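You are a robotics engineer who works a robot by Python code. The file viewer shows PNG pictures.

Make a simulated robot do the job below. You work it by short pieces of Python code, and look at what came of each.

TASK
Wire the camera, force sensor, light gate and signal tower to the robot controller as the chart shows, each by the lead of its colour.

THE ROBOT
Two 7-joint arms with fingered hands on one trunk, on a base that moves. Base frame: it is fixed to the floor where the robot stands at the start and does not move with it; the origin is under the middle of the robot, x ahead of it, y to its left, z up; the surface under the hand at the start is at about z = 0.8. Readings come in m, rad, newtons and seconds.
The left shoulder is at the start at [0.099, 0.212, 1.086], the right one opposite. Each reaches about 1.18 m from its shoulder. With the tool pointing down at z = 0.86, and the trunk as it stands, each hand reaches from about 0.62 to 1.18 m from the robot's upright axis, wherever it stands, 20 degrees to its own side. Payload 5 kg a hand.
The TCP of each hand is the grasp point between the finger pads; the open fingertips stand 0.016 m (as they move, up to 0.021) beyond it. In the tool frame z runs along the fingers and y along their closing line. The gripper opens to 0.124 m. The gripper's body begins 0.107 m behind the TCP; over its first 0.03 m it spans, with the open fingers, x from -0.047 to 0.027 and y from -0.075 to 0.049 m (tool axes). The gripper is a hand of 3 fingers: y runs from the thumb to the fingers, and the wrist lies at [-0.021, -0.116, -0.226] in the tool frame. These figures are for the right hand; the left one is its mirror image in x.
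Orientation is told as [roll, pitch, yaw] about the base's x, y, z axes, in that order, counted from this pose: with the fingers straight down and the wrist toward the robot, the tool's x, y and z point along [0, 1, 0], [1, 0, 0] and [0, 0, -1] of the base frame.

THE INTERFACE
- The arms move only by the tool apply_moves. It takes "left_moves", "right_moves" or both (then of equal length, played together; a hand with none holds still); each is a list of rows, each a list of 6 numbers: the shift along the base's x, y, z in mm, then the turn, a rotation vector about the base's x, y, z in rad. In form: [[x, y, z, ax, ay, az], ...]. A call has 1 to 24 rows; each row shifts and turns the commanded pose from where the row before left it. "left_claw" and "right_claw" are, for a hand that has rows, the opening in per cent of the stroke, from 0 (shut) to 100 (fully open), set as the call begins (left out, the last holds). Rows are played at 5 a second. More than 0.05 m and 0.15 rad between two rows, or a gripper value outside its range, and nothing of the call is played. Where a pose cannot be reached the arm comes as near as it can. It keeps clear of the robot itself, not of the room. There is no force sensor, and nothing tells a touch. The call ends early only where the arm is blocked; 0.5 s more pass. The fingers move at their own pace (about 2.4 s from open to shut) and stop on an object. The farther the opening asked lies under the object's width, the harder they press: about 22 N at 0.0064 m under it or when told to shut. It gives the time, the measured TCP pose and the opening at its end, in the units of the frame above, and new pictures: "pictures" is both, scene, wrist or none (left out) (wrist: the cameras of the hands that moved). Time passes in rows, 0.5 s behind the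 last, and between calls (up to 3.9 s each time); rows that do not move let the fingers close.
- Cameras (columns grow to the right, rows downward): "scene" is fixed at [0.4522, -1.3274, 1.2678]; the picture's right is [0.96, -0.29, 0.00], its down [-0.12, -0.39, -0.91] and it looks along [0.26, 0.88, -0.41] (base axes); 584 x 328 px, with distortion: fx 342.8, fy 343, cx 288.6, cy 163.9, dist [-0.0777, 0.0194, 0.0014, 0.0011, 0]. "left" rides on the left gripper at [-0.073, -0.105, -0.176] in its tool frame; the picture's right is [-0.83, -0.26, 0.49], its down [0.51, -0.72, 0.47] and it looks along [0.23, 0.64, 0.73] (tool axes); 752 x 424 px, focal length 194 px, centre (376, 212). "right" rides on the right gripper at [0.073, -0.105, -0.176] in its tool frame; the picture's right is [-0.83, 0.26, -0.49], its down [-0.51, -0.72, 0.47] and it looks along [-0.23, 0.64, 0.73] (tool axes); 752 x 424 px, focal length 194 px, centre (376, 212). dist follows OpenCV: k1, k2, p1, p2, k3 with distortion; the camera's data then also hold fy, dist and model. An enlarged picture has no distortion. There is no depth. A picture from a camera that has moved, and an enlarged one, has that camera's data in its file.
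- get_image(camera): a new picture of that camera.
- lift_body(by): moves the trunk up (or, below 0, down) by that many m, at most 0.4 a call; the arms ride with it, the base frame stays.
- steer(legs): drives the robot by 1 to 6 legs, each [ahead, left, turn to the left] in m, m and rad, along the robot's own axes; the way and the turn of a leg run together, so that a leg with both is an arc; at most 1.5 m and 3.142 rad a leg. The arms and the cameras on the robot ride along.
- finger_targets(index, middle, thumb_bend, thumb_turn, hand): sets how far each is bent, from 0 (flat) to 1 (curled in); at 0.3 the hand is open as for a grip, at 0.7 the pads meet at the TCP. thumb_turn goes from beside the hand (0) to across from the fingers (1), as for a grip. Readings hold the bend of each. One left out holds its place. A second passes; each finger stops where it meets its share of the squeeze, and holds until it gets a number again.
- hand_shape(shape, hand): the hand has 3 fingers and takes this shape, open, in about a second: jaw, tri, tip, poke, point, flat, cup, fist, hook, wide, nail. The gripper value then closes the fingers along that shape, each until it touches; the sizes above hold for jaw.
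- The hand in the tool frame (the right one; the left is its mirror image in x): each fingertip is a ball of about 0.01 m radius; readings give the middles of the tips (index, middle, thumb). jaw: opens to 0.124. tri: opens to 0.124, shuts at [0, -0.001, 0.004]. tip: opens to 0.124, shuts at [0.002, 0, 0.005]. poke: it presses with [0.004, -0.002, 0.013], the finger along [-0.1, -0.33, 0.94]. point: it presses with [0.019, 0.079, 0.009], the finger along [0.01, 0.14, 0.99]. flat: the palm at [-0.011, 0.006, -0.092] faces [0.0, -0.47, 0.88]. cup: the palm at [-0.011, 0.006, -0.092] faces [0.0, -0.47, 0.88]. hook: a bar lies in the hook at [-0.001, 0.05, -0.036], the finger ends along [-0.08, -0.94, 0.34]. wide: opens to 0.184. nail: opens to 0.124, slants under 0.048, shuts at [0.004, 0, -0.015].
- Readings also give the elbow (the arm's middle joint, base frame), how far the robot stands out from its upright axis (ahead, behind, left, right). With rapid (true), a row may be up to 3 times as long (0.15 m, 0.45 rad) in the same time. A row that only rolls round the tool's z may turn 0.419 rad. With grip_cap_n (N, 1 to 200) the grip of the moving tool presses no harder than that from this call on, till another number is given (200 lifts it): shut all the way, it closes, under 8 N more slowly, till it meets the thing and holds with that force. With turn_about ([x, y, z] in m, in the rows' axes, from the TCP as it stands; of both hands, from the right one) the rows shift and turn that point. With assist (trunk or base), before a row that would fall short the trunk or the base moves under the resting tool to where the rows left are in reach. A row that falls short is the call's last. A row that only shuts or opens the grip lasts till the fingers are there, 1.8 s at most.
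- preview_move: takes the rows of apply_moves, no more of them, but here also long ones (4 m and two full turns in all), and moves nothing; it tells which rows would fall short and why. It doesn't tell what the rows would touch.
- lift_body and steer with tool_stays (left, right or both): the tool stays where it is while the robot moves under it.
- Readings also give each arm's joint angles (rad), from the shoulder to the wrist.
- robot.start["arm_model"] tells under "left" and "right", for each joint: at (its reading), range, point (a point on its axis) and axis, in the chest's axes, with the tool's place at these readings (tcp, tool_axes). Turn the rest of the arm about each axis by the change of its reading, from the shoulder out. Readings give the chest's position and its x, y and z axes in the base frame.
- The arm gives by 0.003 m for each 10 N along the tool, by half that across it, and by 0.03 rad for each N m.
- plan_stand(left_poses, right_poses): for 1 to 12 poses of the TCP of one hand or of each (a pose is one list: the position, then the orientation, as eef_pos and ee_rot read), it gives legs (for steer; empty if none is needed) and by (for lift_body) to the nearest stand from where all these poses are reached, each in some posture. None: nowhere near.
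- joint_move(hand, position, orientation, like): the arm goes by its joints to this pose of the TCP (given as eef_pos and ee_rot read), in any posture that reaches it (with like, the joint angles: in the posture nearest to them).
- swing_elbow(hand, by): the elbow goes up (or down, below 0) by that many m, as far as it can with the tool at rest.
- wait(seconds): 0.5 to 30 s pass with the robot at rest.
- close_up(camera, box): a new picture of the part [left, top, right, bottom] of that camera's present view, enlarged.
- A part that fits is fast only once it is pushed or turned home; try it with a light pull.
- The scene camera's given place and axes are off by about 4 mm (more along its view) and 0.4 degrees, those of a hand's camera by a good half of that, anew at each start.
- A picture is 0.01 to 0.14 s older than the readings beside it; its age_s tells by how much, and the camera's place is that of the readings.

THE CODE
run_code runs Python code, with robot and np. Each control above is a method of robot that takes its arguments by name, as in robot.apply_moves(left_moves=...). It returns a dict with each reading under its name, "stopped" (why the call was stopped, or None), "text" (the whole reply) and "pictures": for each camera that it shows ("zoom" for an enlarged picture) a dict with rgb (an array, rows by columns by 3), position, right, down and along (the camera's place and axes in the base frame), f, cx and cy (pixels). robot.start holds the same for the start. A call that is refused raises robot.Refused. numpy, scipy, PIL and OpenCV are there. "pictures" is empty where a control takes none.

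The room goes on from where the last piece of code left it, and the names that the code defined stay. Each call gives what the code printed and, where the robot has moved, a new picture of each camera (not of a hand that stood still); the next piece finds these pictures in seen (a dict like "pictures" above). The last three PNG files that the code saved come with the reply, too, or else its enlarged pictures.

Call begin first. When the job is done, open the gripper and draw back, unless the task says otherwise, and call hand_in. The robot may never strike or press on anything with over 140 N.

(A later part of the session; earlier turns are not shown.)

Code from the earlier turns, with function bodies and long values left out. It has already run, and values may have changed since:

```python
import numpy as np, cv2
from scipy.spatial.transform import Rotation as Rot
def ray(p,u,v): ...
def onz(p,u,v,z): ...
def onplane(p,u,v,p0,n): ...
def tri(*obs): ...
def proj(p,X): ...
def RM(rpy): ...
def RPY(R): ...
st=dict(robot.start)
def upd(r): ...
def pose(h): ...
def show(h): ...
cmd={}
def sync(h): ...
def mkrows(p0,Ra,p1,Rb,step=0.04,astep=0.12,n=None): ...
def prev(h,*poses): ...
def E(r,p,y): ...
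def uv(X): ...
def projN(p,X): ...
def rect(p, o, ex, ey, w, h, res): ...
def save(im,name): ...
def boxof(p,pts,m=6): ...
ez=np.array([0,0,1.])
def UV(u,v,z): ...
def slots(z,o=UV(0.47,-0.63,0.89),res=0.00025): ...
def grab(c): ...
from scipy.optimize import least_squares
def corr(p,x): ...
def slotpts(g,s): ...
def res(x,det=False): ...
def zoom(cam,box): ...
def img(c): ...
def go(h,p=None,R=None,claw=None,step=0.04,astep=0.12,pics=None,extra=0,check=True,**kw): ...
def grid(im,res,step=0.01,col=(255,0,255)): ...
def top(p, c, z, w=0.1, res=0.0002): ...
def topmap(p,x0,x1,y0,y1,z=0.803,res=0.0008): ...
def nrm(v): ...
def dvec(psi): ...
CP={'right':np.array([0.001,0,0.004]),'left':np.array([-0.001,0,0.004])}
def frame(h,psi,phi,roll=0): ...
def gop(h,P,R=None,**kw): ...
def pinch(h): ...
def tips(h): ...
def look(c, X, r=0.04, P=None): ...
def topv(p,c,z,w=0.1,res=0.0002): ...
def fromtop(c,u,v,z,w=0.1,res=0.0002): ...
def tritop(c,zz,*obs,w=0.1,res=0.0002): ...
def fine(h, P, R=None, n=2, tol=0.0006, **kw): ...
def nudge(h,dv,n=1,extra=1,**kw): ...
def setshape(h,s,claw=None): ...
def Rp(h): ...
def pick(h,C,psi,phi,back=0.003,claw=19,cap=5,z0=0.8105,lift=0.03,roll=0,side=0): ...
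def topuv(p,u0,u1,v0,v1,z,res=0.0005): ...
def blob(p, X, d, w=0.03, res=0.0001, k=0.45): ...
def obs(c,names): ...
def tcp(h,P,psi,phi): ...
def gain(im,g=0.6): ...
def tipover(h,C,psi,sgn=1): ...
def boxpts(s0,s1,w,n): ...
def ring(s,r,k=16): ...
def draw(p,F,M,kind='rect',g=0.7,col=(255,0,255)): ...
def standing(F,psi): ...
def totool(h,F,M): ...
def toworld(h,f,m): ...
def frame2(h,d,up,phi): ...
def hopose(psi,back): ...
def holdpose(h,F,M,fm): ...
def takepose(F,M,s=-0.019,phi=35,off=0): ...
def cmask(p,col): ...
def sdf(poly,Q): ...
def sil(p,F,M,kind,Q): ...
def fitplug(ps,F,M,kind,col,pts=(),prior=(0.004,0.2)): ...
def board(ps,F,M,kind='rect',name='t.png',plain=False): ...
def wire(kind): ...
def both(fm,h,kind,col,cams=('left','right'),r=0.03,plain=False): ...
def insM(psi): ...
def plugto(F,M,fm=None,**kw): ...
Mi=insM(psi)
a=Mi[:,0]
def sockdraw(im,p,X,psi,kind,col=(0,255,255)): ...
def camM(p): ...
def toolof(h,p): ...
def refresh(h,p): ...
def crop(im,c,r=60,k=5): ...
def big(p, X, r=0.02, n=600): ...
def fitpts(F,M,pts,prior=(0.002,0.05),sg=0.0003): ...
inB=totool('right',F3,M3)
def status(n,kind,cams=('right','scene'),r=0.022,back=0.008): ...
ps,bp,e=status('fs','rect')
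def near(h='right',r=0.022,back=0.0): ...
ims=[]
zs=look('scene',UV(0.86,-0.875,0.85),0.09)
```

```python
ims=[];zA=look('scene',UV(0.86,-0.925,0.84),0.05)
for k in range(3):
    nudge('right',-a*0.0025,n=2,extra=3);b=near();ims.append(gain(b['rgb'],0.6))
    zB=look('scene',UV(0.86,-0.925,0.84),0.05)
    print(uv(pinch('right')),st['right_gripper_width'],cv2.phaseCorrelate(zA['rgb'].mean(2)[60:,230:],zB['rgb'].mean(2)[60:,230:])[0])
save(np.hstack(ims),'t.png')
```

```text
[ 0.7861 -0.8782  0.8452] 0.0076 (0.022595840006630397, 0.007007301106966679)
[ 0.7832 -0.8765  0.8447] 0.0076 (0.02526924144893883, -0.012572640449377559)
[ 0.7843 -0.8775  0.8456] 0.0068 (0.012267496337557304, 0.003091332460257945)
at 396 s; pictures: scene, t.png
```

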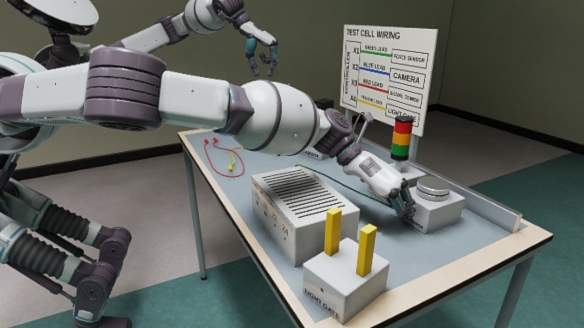

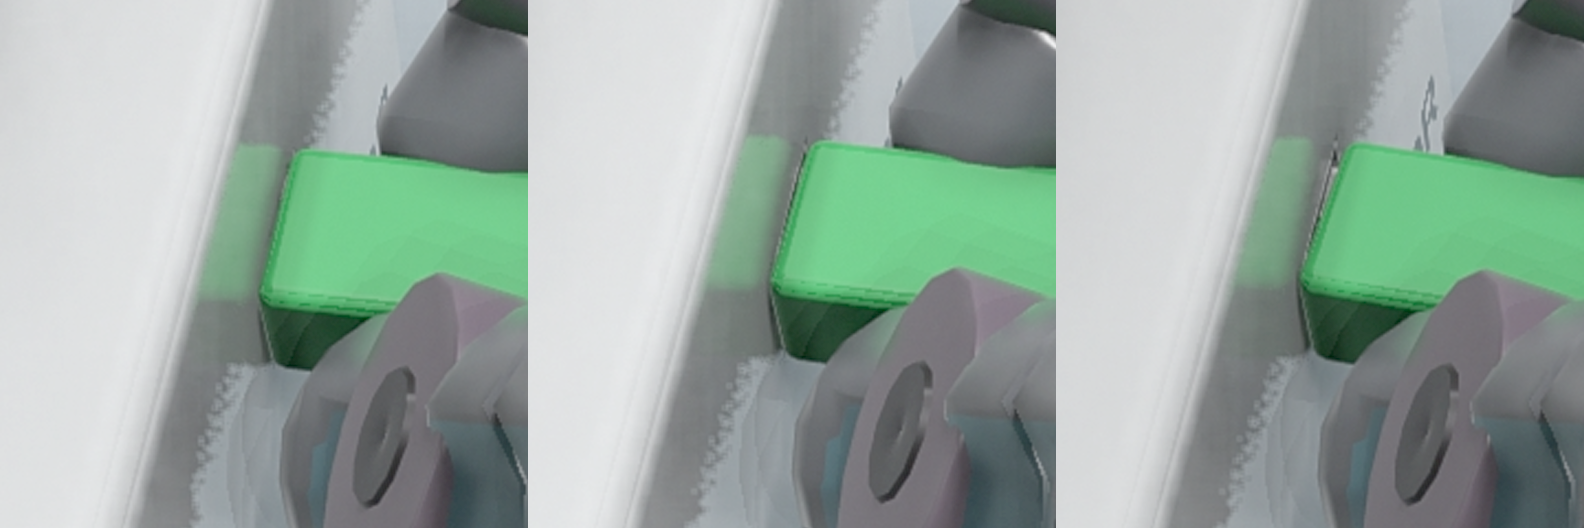

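```python
nudge('right',a*0.0085,n=4,extra=10);b=near();ims=[gain(b['rgb'],0.6)];print(uv(pinch('right')))
nudge('right',-a*0.003,n=2,extra=2);b=near();ims.append(gain(b['rgb'],0.6));print(uv(pinch('right')))
nudge('right',(0,0,0),extra=4,right_claw=24);b=near();ims.append(gain(b['rgb'],0.6));print(uv(pinch('right')))
save(np.hstack(ims),'t.png')
```

```text
[ 0.7854 -0.8776  0.8473]
[ 0.7851 -0.8776  0.8472]
[ 0.7882 -0.8782  0.8462]
at 402 s; pictures: scene, right, t.png
```

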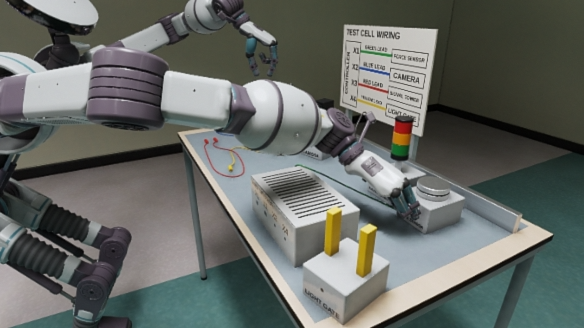

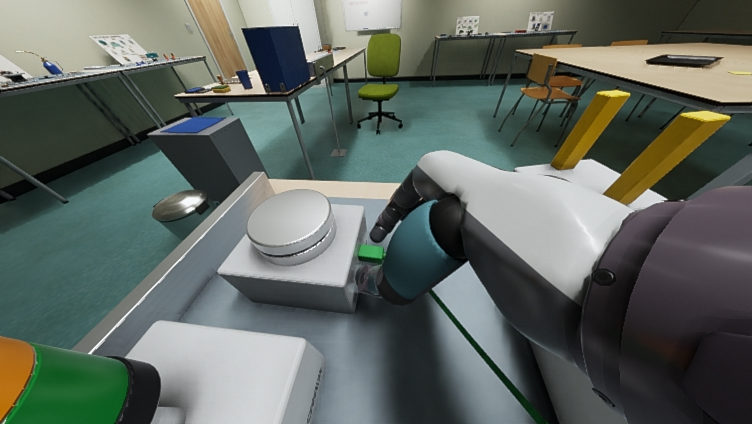

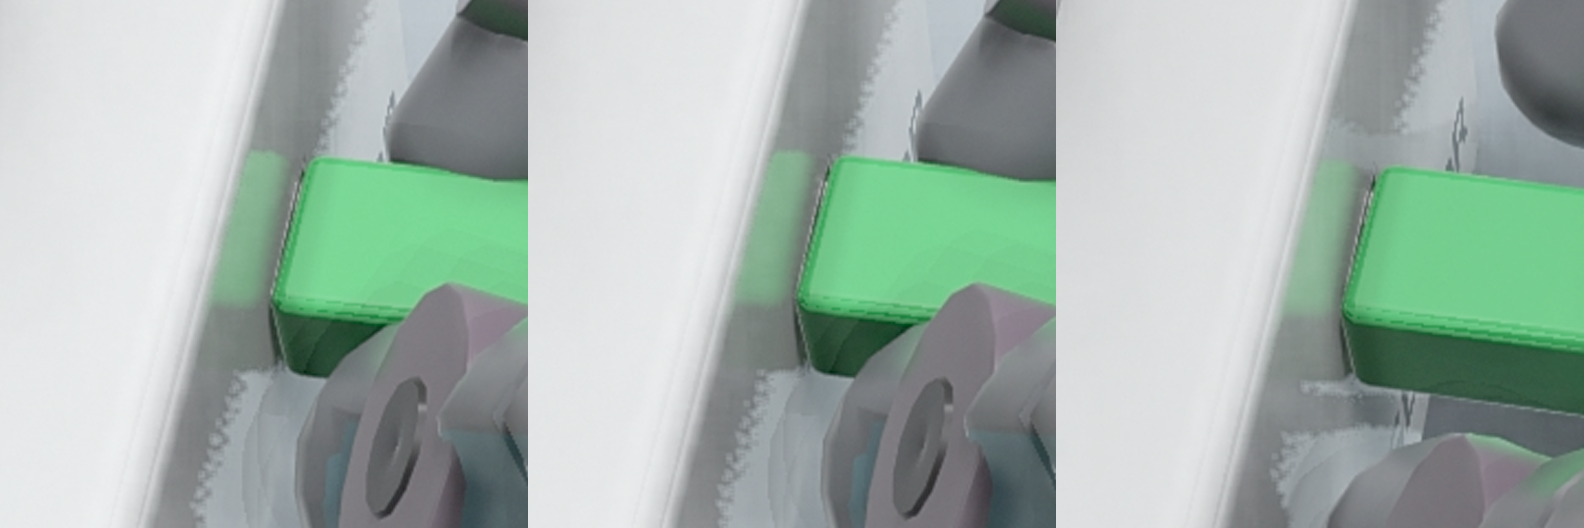

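```python
nudge('right',Mi@np.array([-0.002,0,0.001]),extra=2)
nudge('right',(0,0,0),extra=5,right_claw=0,grip_cap_n=22);print(uv(pinch('right')),st['right_gripper_width'])
def wiggle(M,adv,n=8,amp=0.0012):
    rows=[];prev_=np.zeros(3)
    for k in range(1,n+1):
        t=np.array([adv*k/n,amp*np.cos(k*np.pi/2),amp*np.sin(k*np.pi/2)]) if k<n else np.array([adv,0,0])
        rows.append(list(map(float,np.r_[M@(t-prev_)*1000,0,0,0])));prev_=t
    upd(robot.apply_moves(right_moves=rows+[[0.]*6]*2));cmd['right']=(cmd['right'][0]+M[:,0]*adv,cmd['right'][1])
ims=[]
for k in range(2):
    wiggle(Mi,0.006,n=12);b=near();ims.append(gain(b['rgb'],0.6));print(uv(pinch('right')),st['right_gripper_width'])
save(np.hstack(ims),'t.png')
```

```text
[ 0.7871 -0.8783  0.8413] 0.0086
[ 0.7908 -0.8806  0.8446] 0.0077
[ 0.796  -0.8782  0.8457] 0.0081
at 412 s; pictures: scene, right, t.png
```

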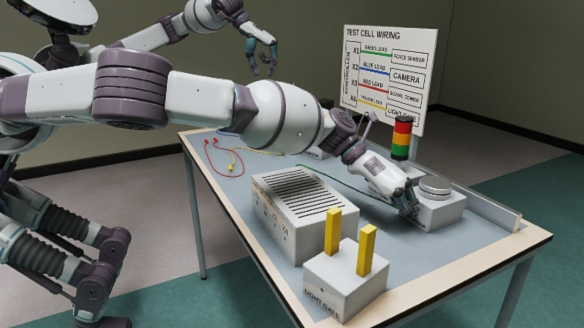

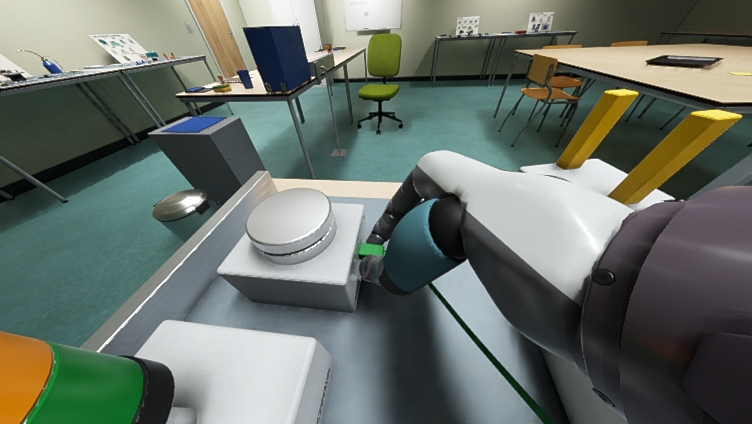

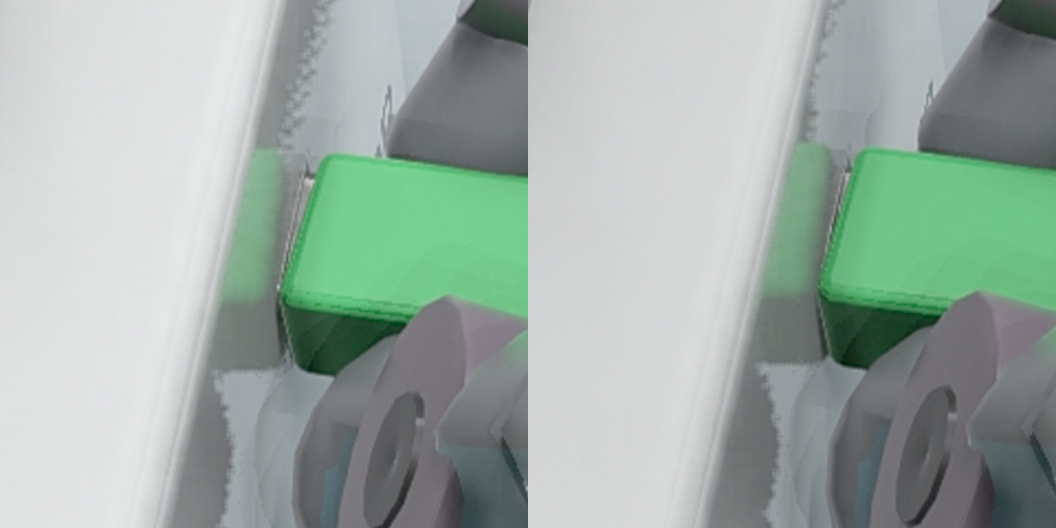

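```python
nudge('right',-a*0.004,extra=3);b=near();ims=[gain(b['rgb'],0.6)];print(uv(pinch('right')))
nudge('right',a*0.016,n=1,extra=3);b=near();ims.append(gain(b['rgb'],0.6));print(uv(pinch('right')),st['right_gripper_width'])
nudge('right',-a*0.003,extra=3);b=near();ims.append(gain(b['rgb'],0.6));print(uv(pinch('right')),uv(b['position']))
save(np.hstack(ims),'t.png')
```

```text
[ 0.7955 -0.8785  0.8457]
[ 0.8078 -0.8772  0.8448] 0.0082
[ 0.8088 -0.8767  0.8441] [ 0.782  -0.7556  1.0199]
at 414 s; pictures: scene, right, t.png
```

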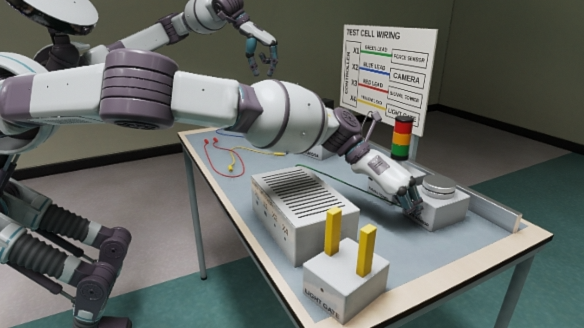

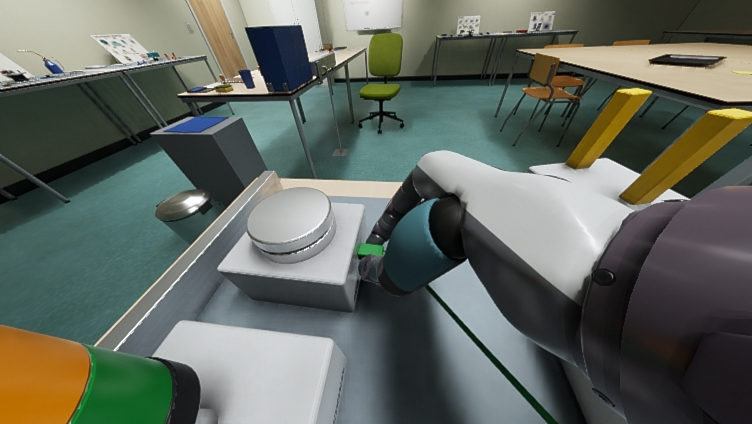

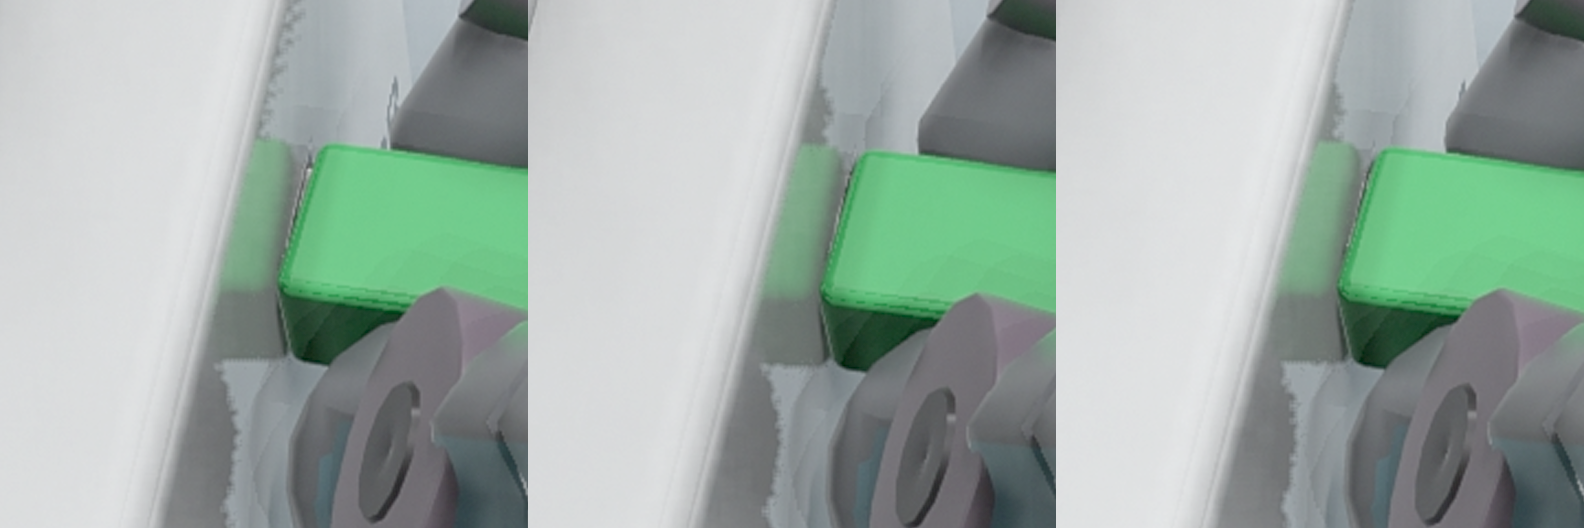

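```python
nudge('right',-a*0.002,extra=1)
nudge('right',(0,0,0),extra=4,right_claw=24)
nudge('right',-a*0.015+ez*0.04,n=5,extra=1)
nudge('right',-a*0.02+ez*0.03,n=3,extra=2)
Xn=UV(0.83,-0.876,0.8445)
z=look('right',Xn-0.01*a,0.03);zs=look('scene',Xn-0.01*a,0.03)
save(np.hstack([gain(big(p,Xn-0.01*a,0.03)['rgb'],0.6) for p in(z,zs)]),'t.png')
```

```text
at 420 s; pictures: scene, right, t.png
```

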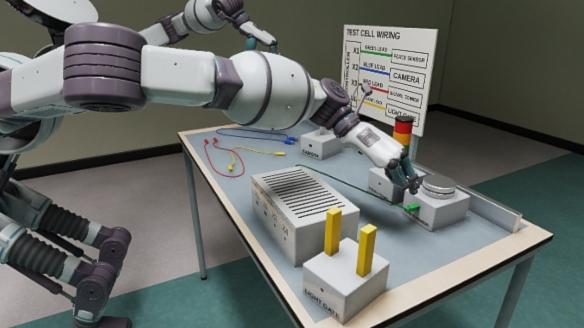

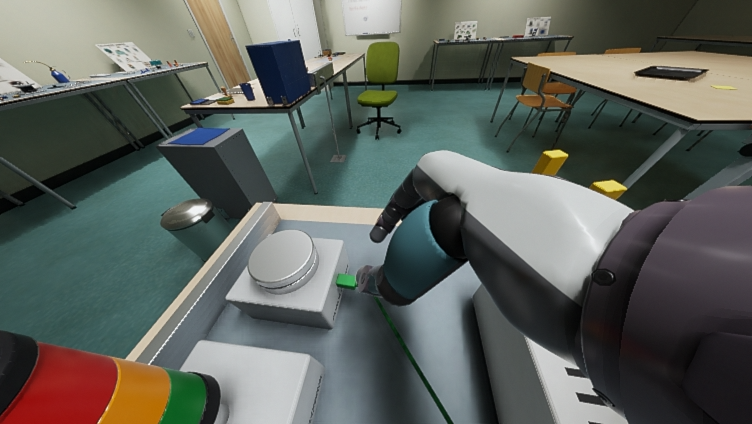

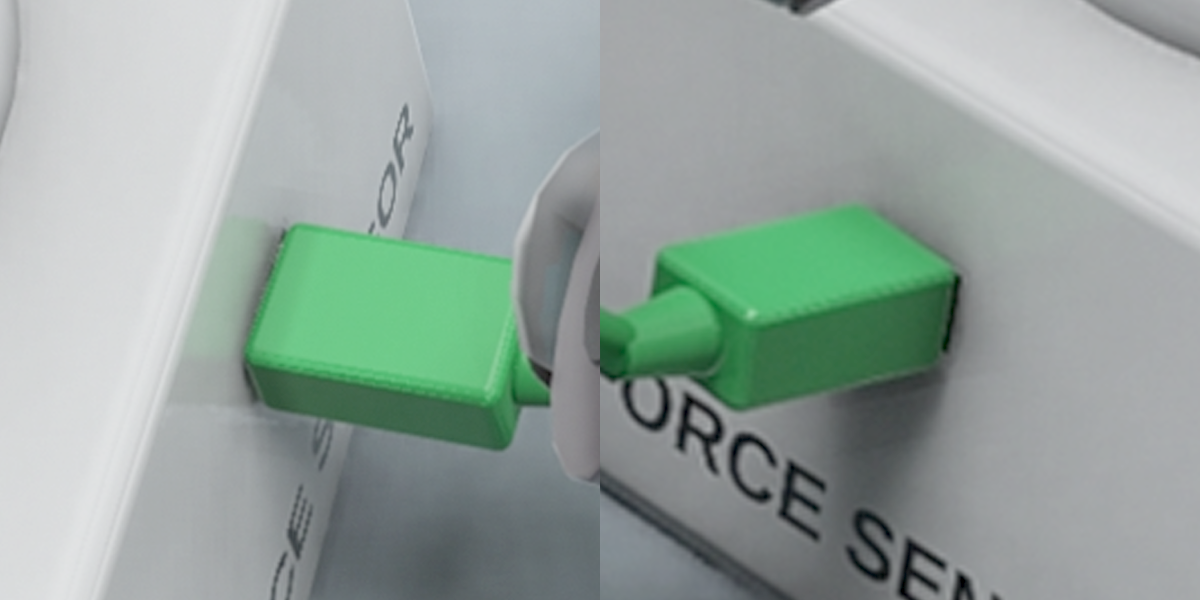

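```python
Fp,Mp=fitplug([z,zs],Xn,Mi,'rect','green',prior=(0.01,0.1));print(uv(Fp))
board([big(p,Fp-0.012*a,0.03) for p in(z,zs)],Fp,Mp)
P=img('right');save(topuv(P,0.76,1.06,-1.0,-0.68,0.868,0.0005),'map.png')
R48=frame2('right',a,ez,48)
prev('right',(Fp-0.018*a-R48@CP['right'],R48),(Fp+0.03*a-R48@CP['right'],R48))
```

```text
fit shift mm (axis,wide,narrow) [-7.8 -2.7 -0.7] turn deg [-2.   1.3  5.5]
[ 0.8222 -0.8745  0.8455]
every row is in reach
right fingertips at the last pose, as now bent (base frame): [[0.982, -0.755, 0.847], [0.925, -0.73, 0.878], [0.976, -0.704, 0.846]]
at 420 s; pictures: scene, t.png, map.png
```

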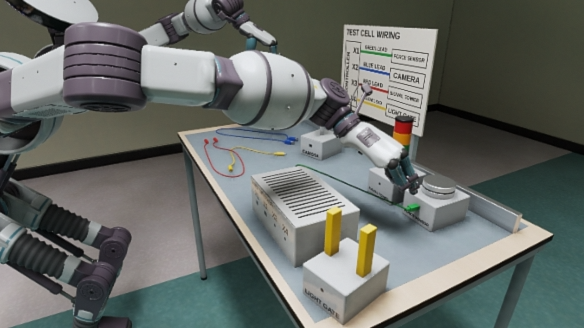

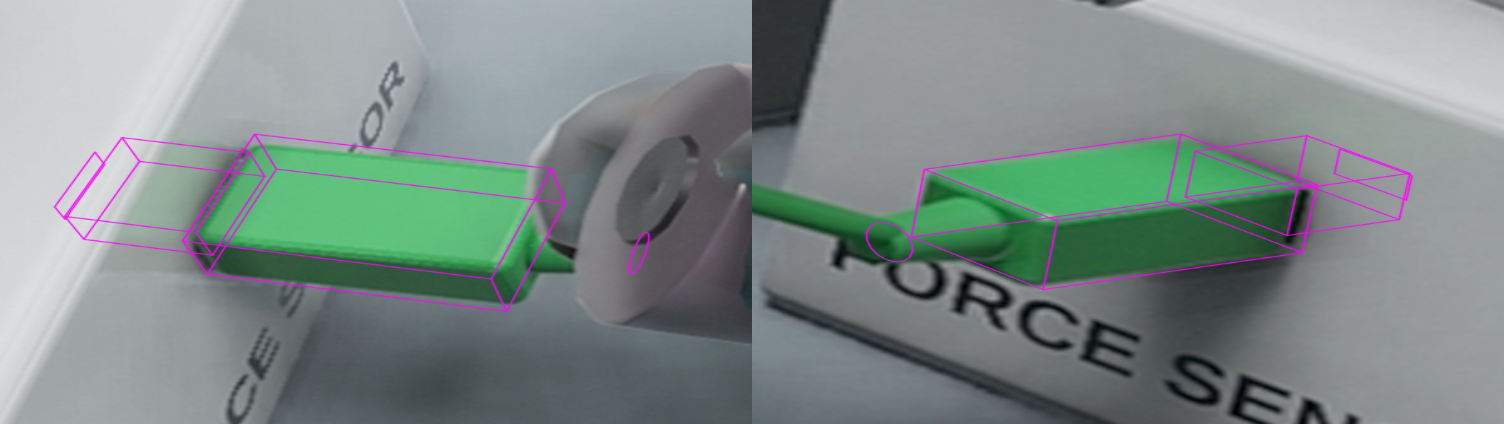

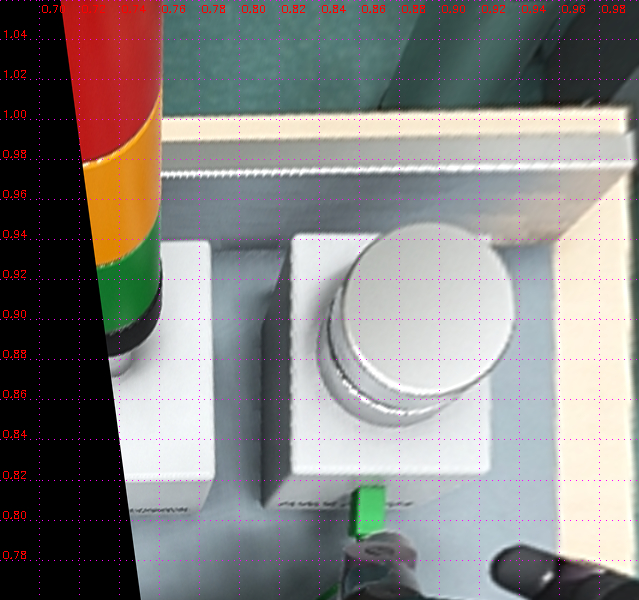

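```python
Pc=Fp-0.019*Mp[:,0]
sync('right');gop('right',Pc+0.05*ez-0.01*a,R48)
fine('right',Pc,R48,step=0.01,n=1)
nudge('right',(0,0,0),extra=5,right_claw=0,grip_cap_n=25);print(uv(pinch('right')),st['right_gripper_width'])
P=img('right');refresh('right',P);inB=totool('right',Fp,Mp)
ims=[gain(near()['rgb'],0.6)]
nudge('right',a*0.036,n=6,extra=2);b=near();ims.append(gain(b['rgb'],0.6));print(uv(pinch('right')),uv(cmd['right'][0]+R48@CP['right']),st['right_gripper_width'],uv(b['position']))
for k in range(2):
    nudge('right',a*0.006,n=3,extra=2);b=near();print(uv(pinch('right')),uv(cmd['right'][0]+R48@CP['right']),st['right_gripper_width'])
ims.append(gain(b['rgb'],0.6))
save(np.hstack(ims),'t.png')
```

```text
right pinch [ 0.9319 -0.7364  0.8448] err mm [ 2.   0.  -0.3]
[ 0.8041 -0.8745  0.844 ] 0.0081
[ 0.8377 -0.8767  0.8466] [ 0.8393 -0.8727  0.8451] 0.0081 [ 0.7625 -0.7641  1.0138]
[ 0.8407 -0.8777  0.8473] [ 0.8453 -0.8726  0.8451] 0.0081
[ 0.8474 -0.8778  0.847 ] [ 0.8513 -0.8726  0.8451] 0.0082
at 430 s; pictures: scene, right, t.png
```

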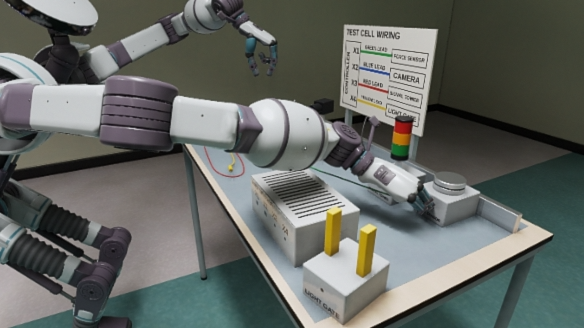

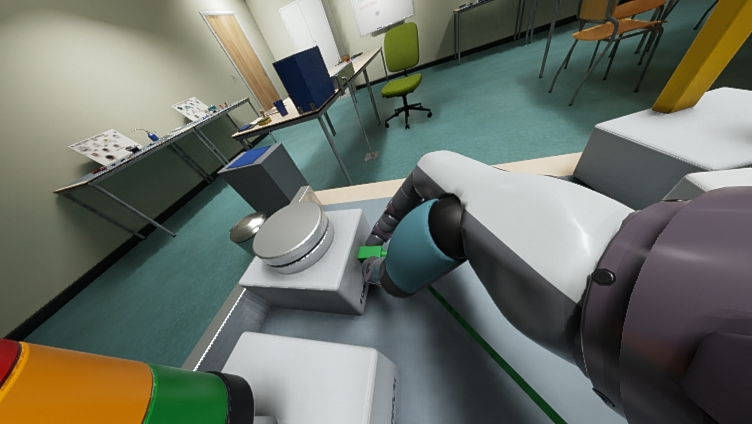

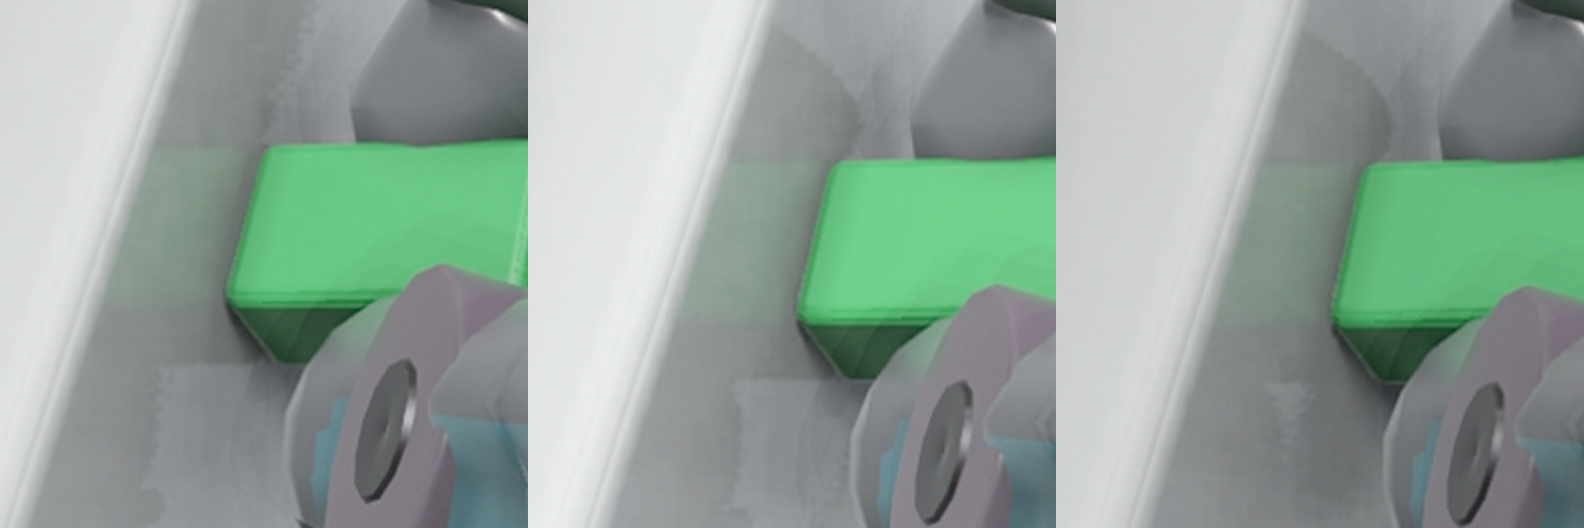

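```python
Xw=UV(0.94,-0.925,0.835)
def shift(zA,zB,sl): return np.array(cv2.phaseCorrelate(zA['rgb'].mean(2)[sl],zB['rgb'].mean(2)[sl])[0]).round(1)
def corner(z):
    return z
zA=look('scene',Xw,0.04);n_still=0
for k in range(6):
    nudge('right',a*0.003,n=2,extra=2);zB=look('scene',Xw,0.04)
    s_=shift(zA,zB,np.s_[20:200,200:420]);zA=zB
    print(uv(pinch('right')),uv(cmd['right'][0]+R48@CP['right']),st['right_gripper_width'],s_)
    n_still+=np.linalg.norm(s_)<2.0
    if n_still>=2 or (uv(cmd['right'][0]+R48@CP['right'])-uv(pinch('right')))[0]>0.008: break
b=near();save(np.hstack([gain(b['rgb'],0.6),cv2.resize(zB['rgb'],(940,528))]),'t.png')
```

```text
[ 0.8514 -0.8733  0.8454] [ 0.8543 -0.8726  0.8451] 0.0081 [ 5.4 -1.5]
[ 0.8528 -0.874   0.8445] [ 0.8573 -0.8726  0.8451] 0.0082 [ 3.9 -0.4]
[ 0.8567 -0.8746  0.8465] [ 0.8603 -0.8726  0.8451] 0.0082 [ 6.4 -1.7]
[ 0.8574 -0.875   0.8469] [ 0.8633 -0.8726  0.8451] 0.0082 [1.5 0.2]
[ 0.8585 -0.8761  0.8464] [ 0.8663 -0.8726  0.8451] 0.0082 [0.6 0. ]
at 435 s; pictures: scene, right, t.png
```

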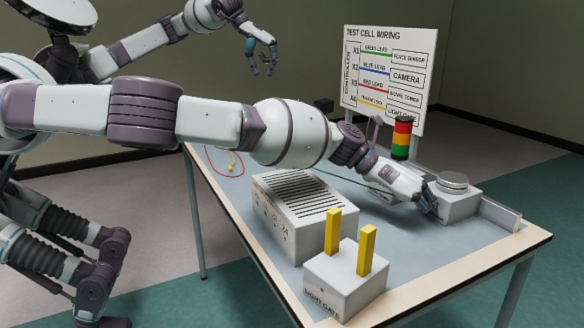

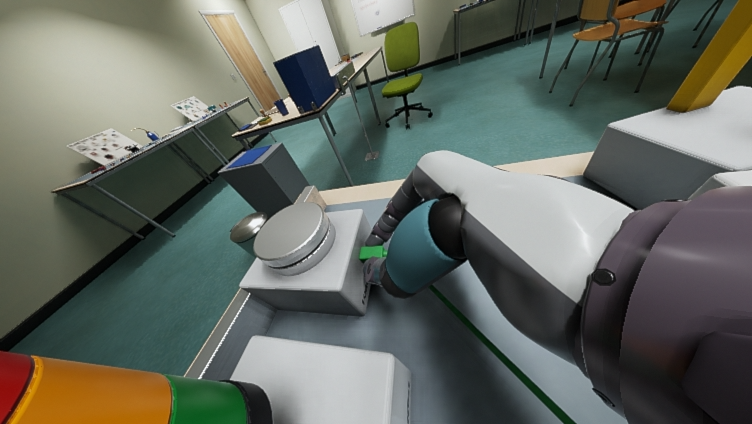

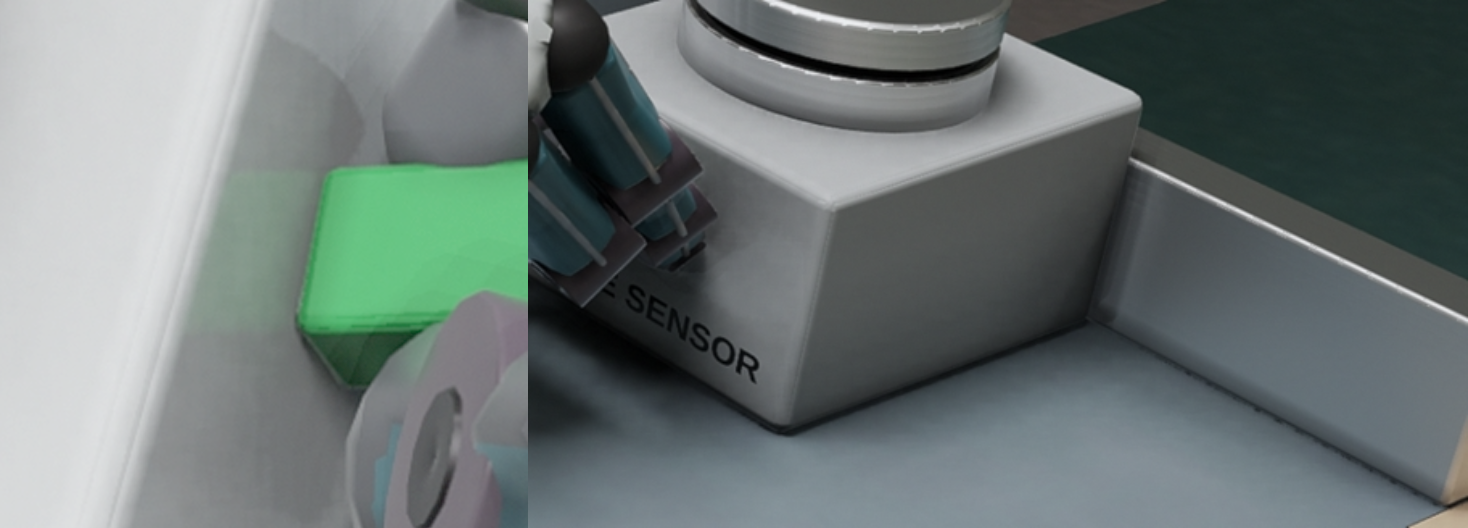

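```python
nudge('right',-a*0.007,n=3,extra=2)
nudge('right',(0,0,0),extra=4,right_claw=24)
nudge('right',-a*0.02+ez*0.04,n=5,extra=1)
sync('right');gop('right',UV(0.80,-0.876,0.925),frame('right',9,35),extra=2)
Xn=UV(0.872,-0.876,0.8445)
z=look('right',Xn-0.01*a,0.03);zs=look('scene',Xn-0.01*a,0.03)
save(np.hstack([gain(big(p,Xn-0.01*a,0.03)['rgb'],0.6) for p in(z,zs)]),'t.png')
```

```text
at 441 s; pictures: scene, right, t.png
```

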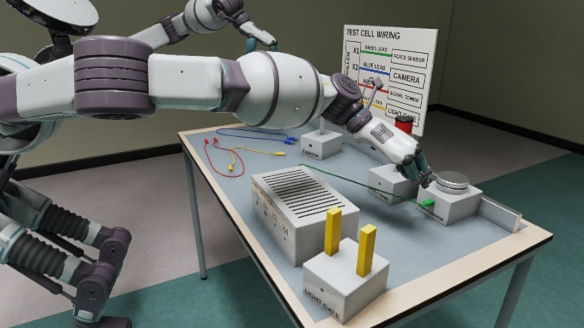

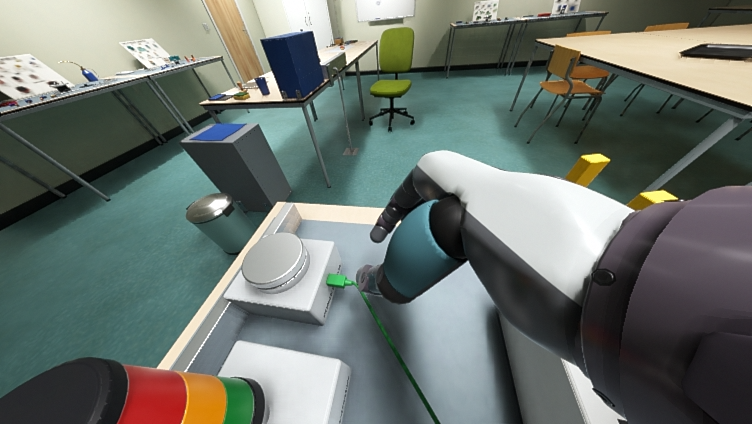

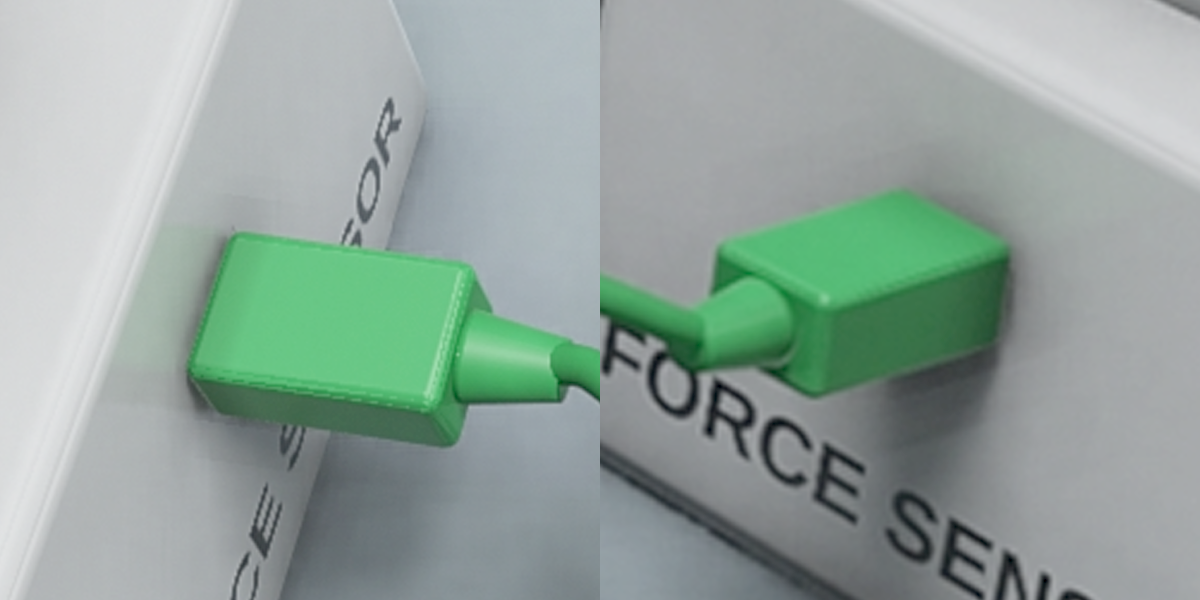

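```python
sync('right');gop('right',UV(0.70,-0.876,1.0),frame('right',9,35))
gop('right',UV(0.62,-0.82,1.08),frame('right',30,25),extra=2)
P=img('right');save(topmap(P,0.55,1.1,-0.85,-0.25),'map.png')
P=img('left');save(topmap(P,0.42,1.0,-0.65,0.1),'map2.png')
```

```text
at 445 s; pictures: scene, right, map.png, map2.png
```

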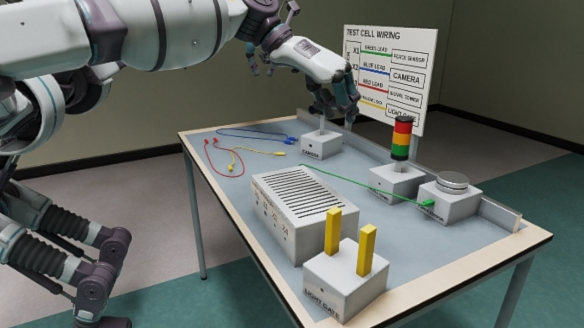

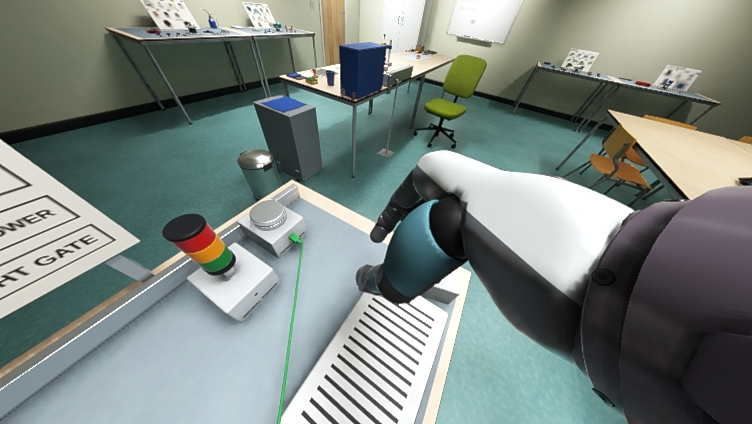

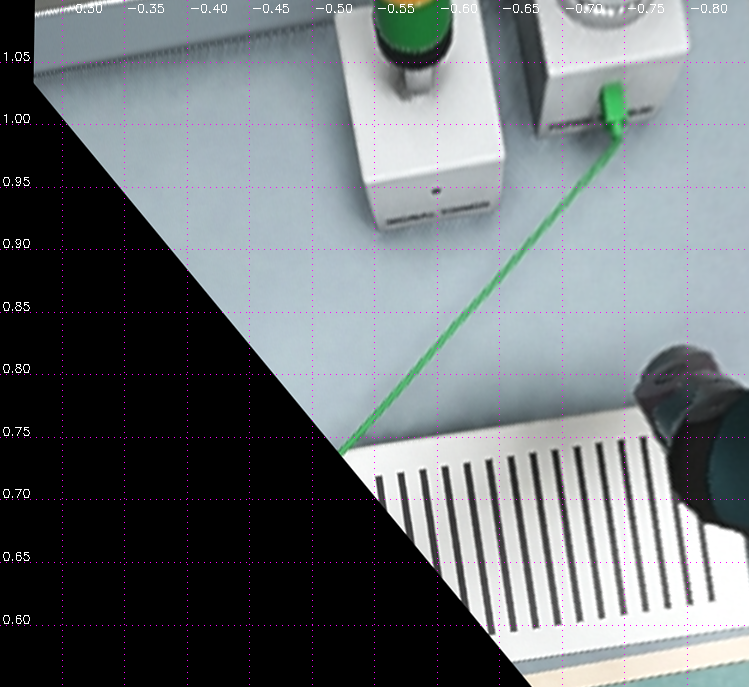

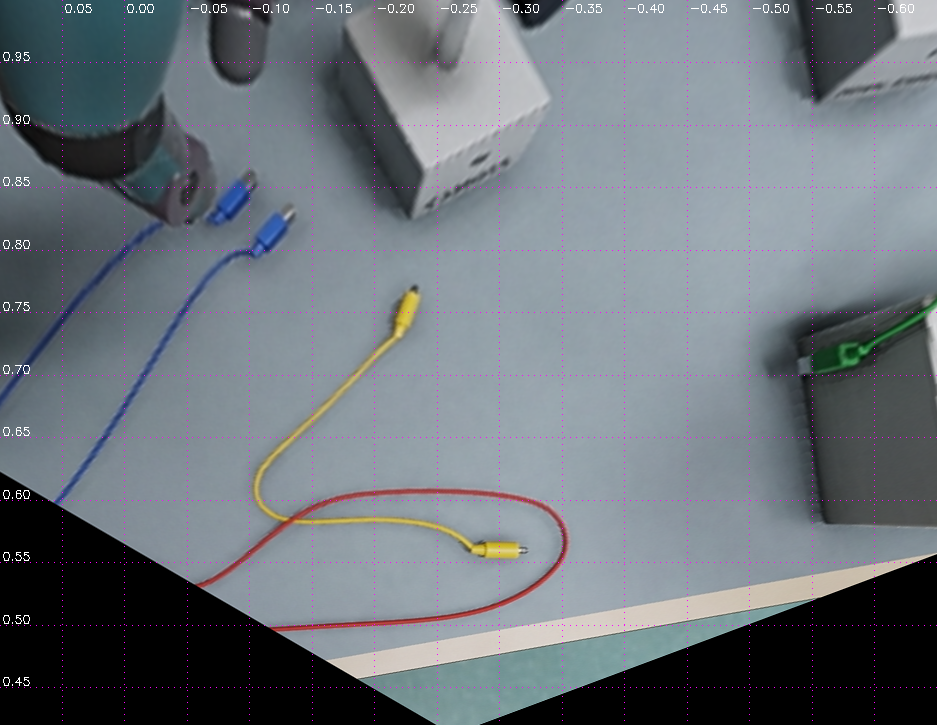

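```python
sync('right');gop('right',UV(0.55,-0.85,1.12),frame('right',30,25))
r=upd(robot.steer(legs=[[-0.17,0.0,0.0]]));print(st['robot x, y, heading'])
sync('left');sync('right')
gop('left',(0.62,0.09,0.90),frame('left',-85,0),claw=16,extra=2);show('left')
c=(0.53,-0.01);z=look('left',(*c,0.806),0.06);save(np.hstack([topv(z,c,0.8065,0.12),cv2.resize(z['rgb'],(1064,600))]),'t.png')
```

```text
[-0.2136, -0.1607, -0.147]
left pos [0.6197 0.0896 0.9062] rpy deg [-0.3 -4.1  8.5] w 0.0178 q [2.463, 1.168, -1.792, 1.963, 1.009, -1.232, 1.208]
at 452 s; pictures: scene, right, left, t.png
```

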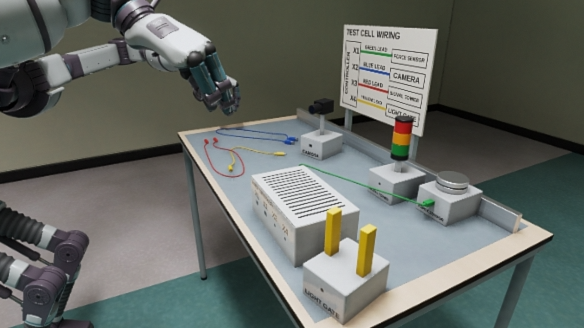

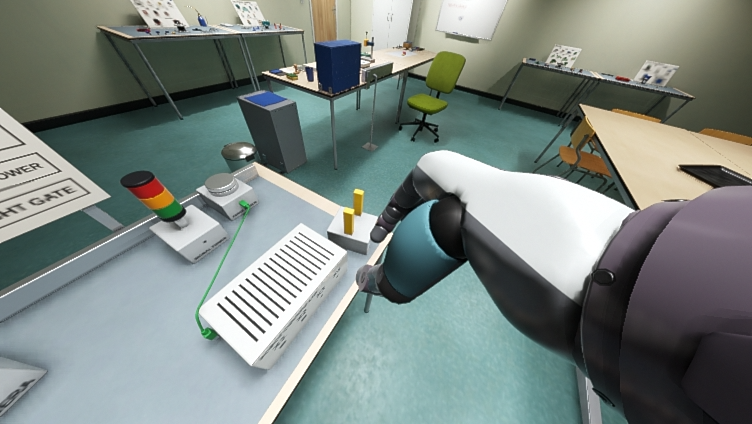

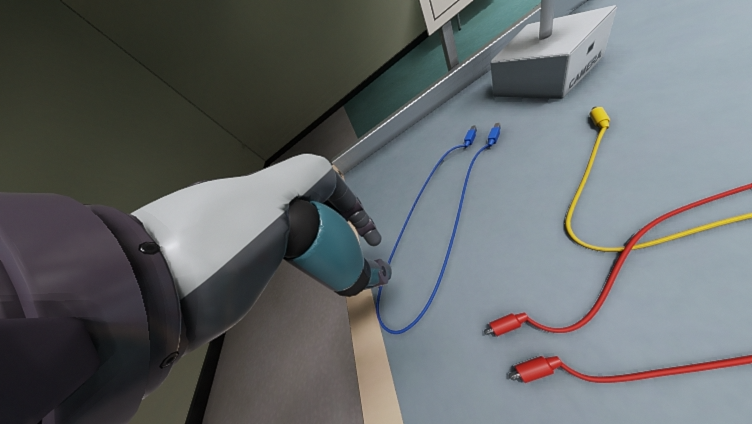

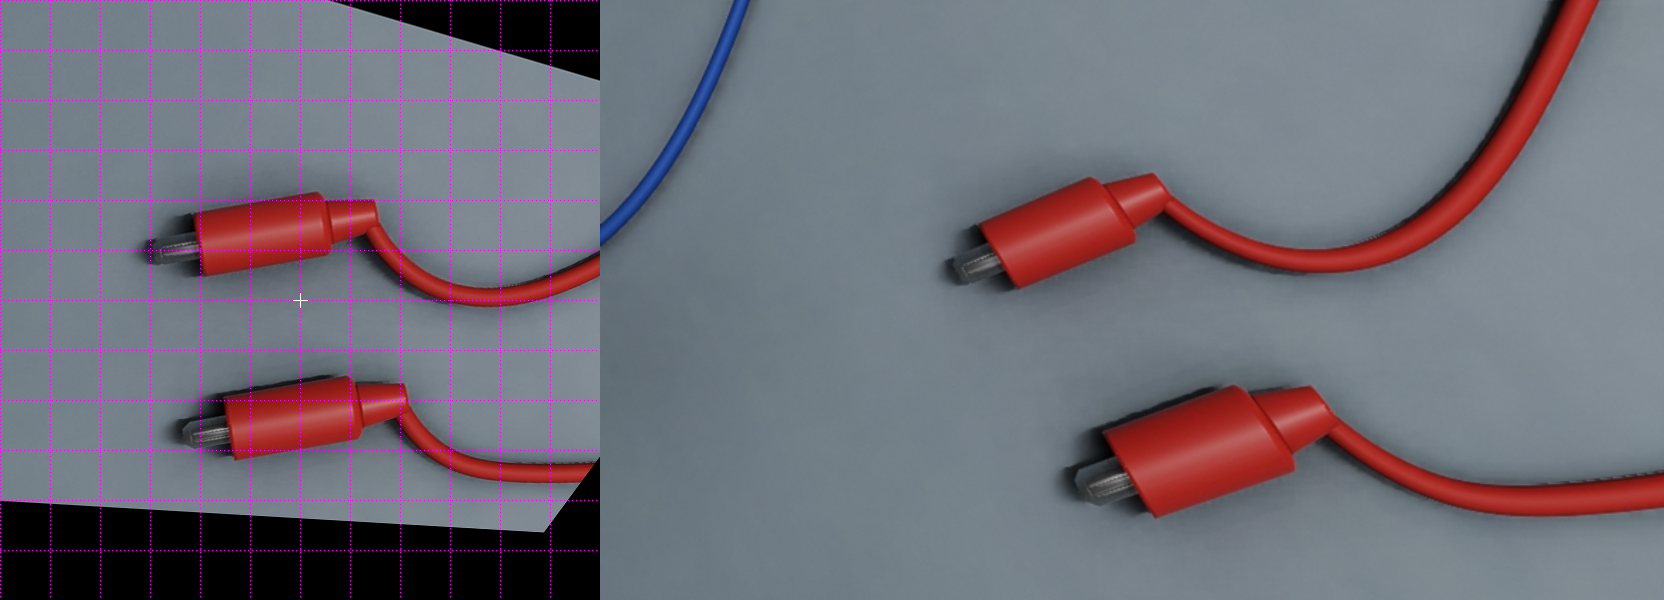

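```python
def fitplug(ps,F,M,kind,col,prior=(0.004,0.2),gate=0.005):
    pr=np.r_[[prior[0]]*3,[prior[1]]*3] if len(prior)==2 else np.array(prior)
    Qs=[]
    for p in ps:
        m=cmask(p,col);cs,_=cv2.findContours(m.astype(np.uint8),cv2.RETR_EXTERNAL,cv2.CHAIN_APPROX_NONE)
        Q=np.vstack([c[:,0] for c in cs]).astype(float)[::2] if len(cs) else np.zeros((0,2))
        Qs.append(Q[sil(p,F,M,kind,Q)<gate] if len(Q) else Q)
    Cc=np.array([-0.0125,0,0])
    def un(x):
        M2=M@Rot.from_rotvec(x[3:]).as_matrix();return F+M@Cc+M@x[:3]-M2@Cc,M2
    x=np.zeros(6)
    for sg in(0.003,0.002,0.001,0.0005,0.0003):
        def f(x):
            F2,M2=un(x);o=[]
            for p,Q in zip(ps,Qs):
                if not len(Q):continue
                k=p['f']/((F-p['position'])@p['along'])
                d=(sil(p,F2,M2,kind,Q)+0.5/k)/sg
                o.append(np.sign(d)*np.sqrt(np.log1p(d*d))*np.where(d>0,1,0.7)*np.sqrt(6000/k)*0.5)
            o.append(x/pr);return np.concatenate(o)
        x=least_squares(f,x,x_scale=np.r_[[0.001]*3,[0.05]*3]).x
    print('fit shift mm (axis,wide,narrow)',(x[:3]*1000).round(1),'turn deg',np.degrees(x[3:]).round(1))
    return un(x)
def locate(cam,C,psi,kind,col,gate=0.012,name='t.png'):
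    zc=0.808 if kind=='rect' else 0.8065
    F,M=standing(np.array(C[:2])+0.0125*dvec(psi)[:2],psi);F[2]=zc
    z=look(cam,F-0.0125*M[:,0],0.045)
    pr=(0.02,1e-5,0.02,1e-4,0.5,1e-4)
    F,M=fitplug([z],F,M,kind,col,prior=pr,gate=gate);F,M=fitplug([z],F,M,kind,col,prior=pr,gate=0.003)
    C=F-0.0125*M[:,0];psi=np.degrees(np.arctan2(M[1,0],M[0,0]));print('centre',C,'psi',round(psi,1))
    save(np.hstack([topv(z,C,zc,0.1)[:424],draw(z,F,M,kind)[:424]]),name);return C,psi,F,M
def fork(h,C,psi,dv):
    P=np.array([C[0],C[1],0.8148]);dv=np.array(dv)
    sync(h);gop(h,P+(0,0,0.04),frame(h,psi,0),claw=16)
    fine(h,P,step=0.01,n=1)
    gop(h,P+dv,step=0.006,extra=1)
    nudge(h,-0.003*nrm(dv));nudge(h,(0,0,0.05),n=4)
fork('left',(0.5432,-0.0026),-80,(0.045,0.004,0))
sync('left');gop('left',(0.65,0.09,0.90),frame('left',-85,0),extra=2)
C,psi,F,M=locate('left',(0.584,0.0),100,'round','red')
```

```text
left pinch [ 0.5442 -0.0024  0.8153] err mm [1.  0.2 0.5]
  track err mm [ 1.8  2.9 -1.3] deg [0.2 0.3 0.1]
fit shift mm (axis,wide,narrow) [ 0.8  0.  -2.9] turn deg [ -0.  -23.8  -0. ]
fit shift mm (axis,wide,narrow) [-0.  0. -0.] turn deg [-0.  -0.2 -0. ]
centre [0.581  0.0002 0.8065] psi 76.1
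at 461 s; pictures: scene, left, t.png
```

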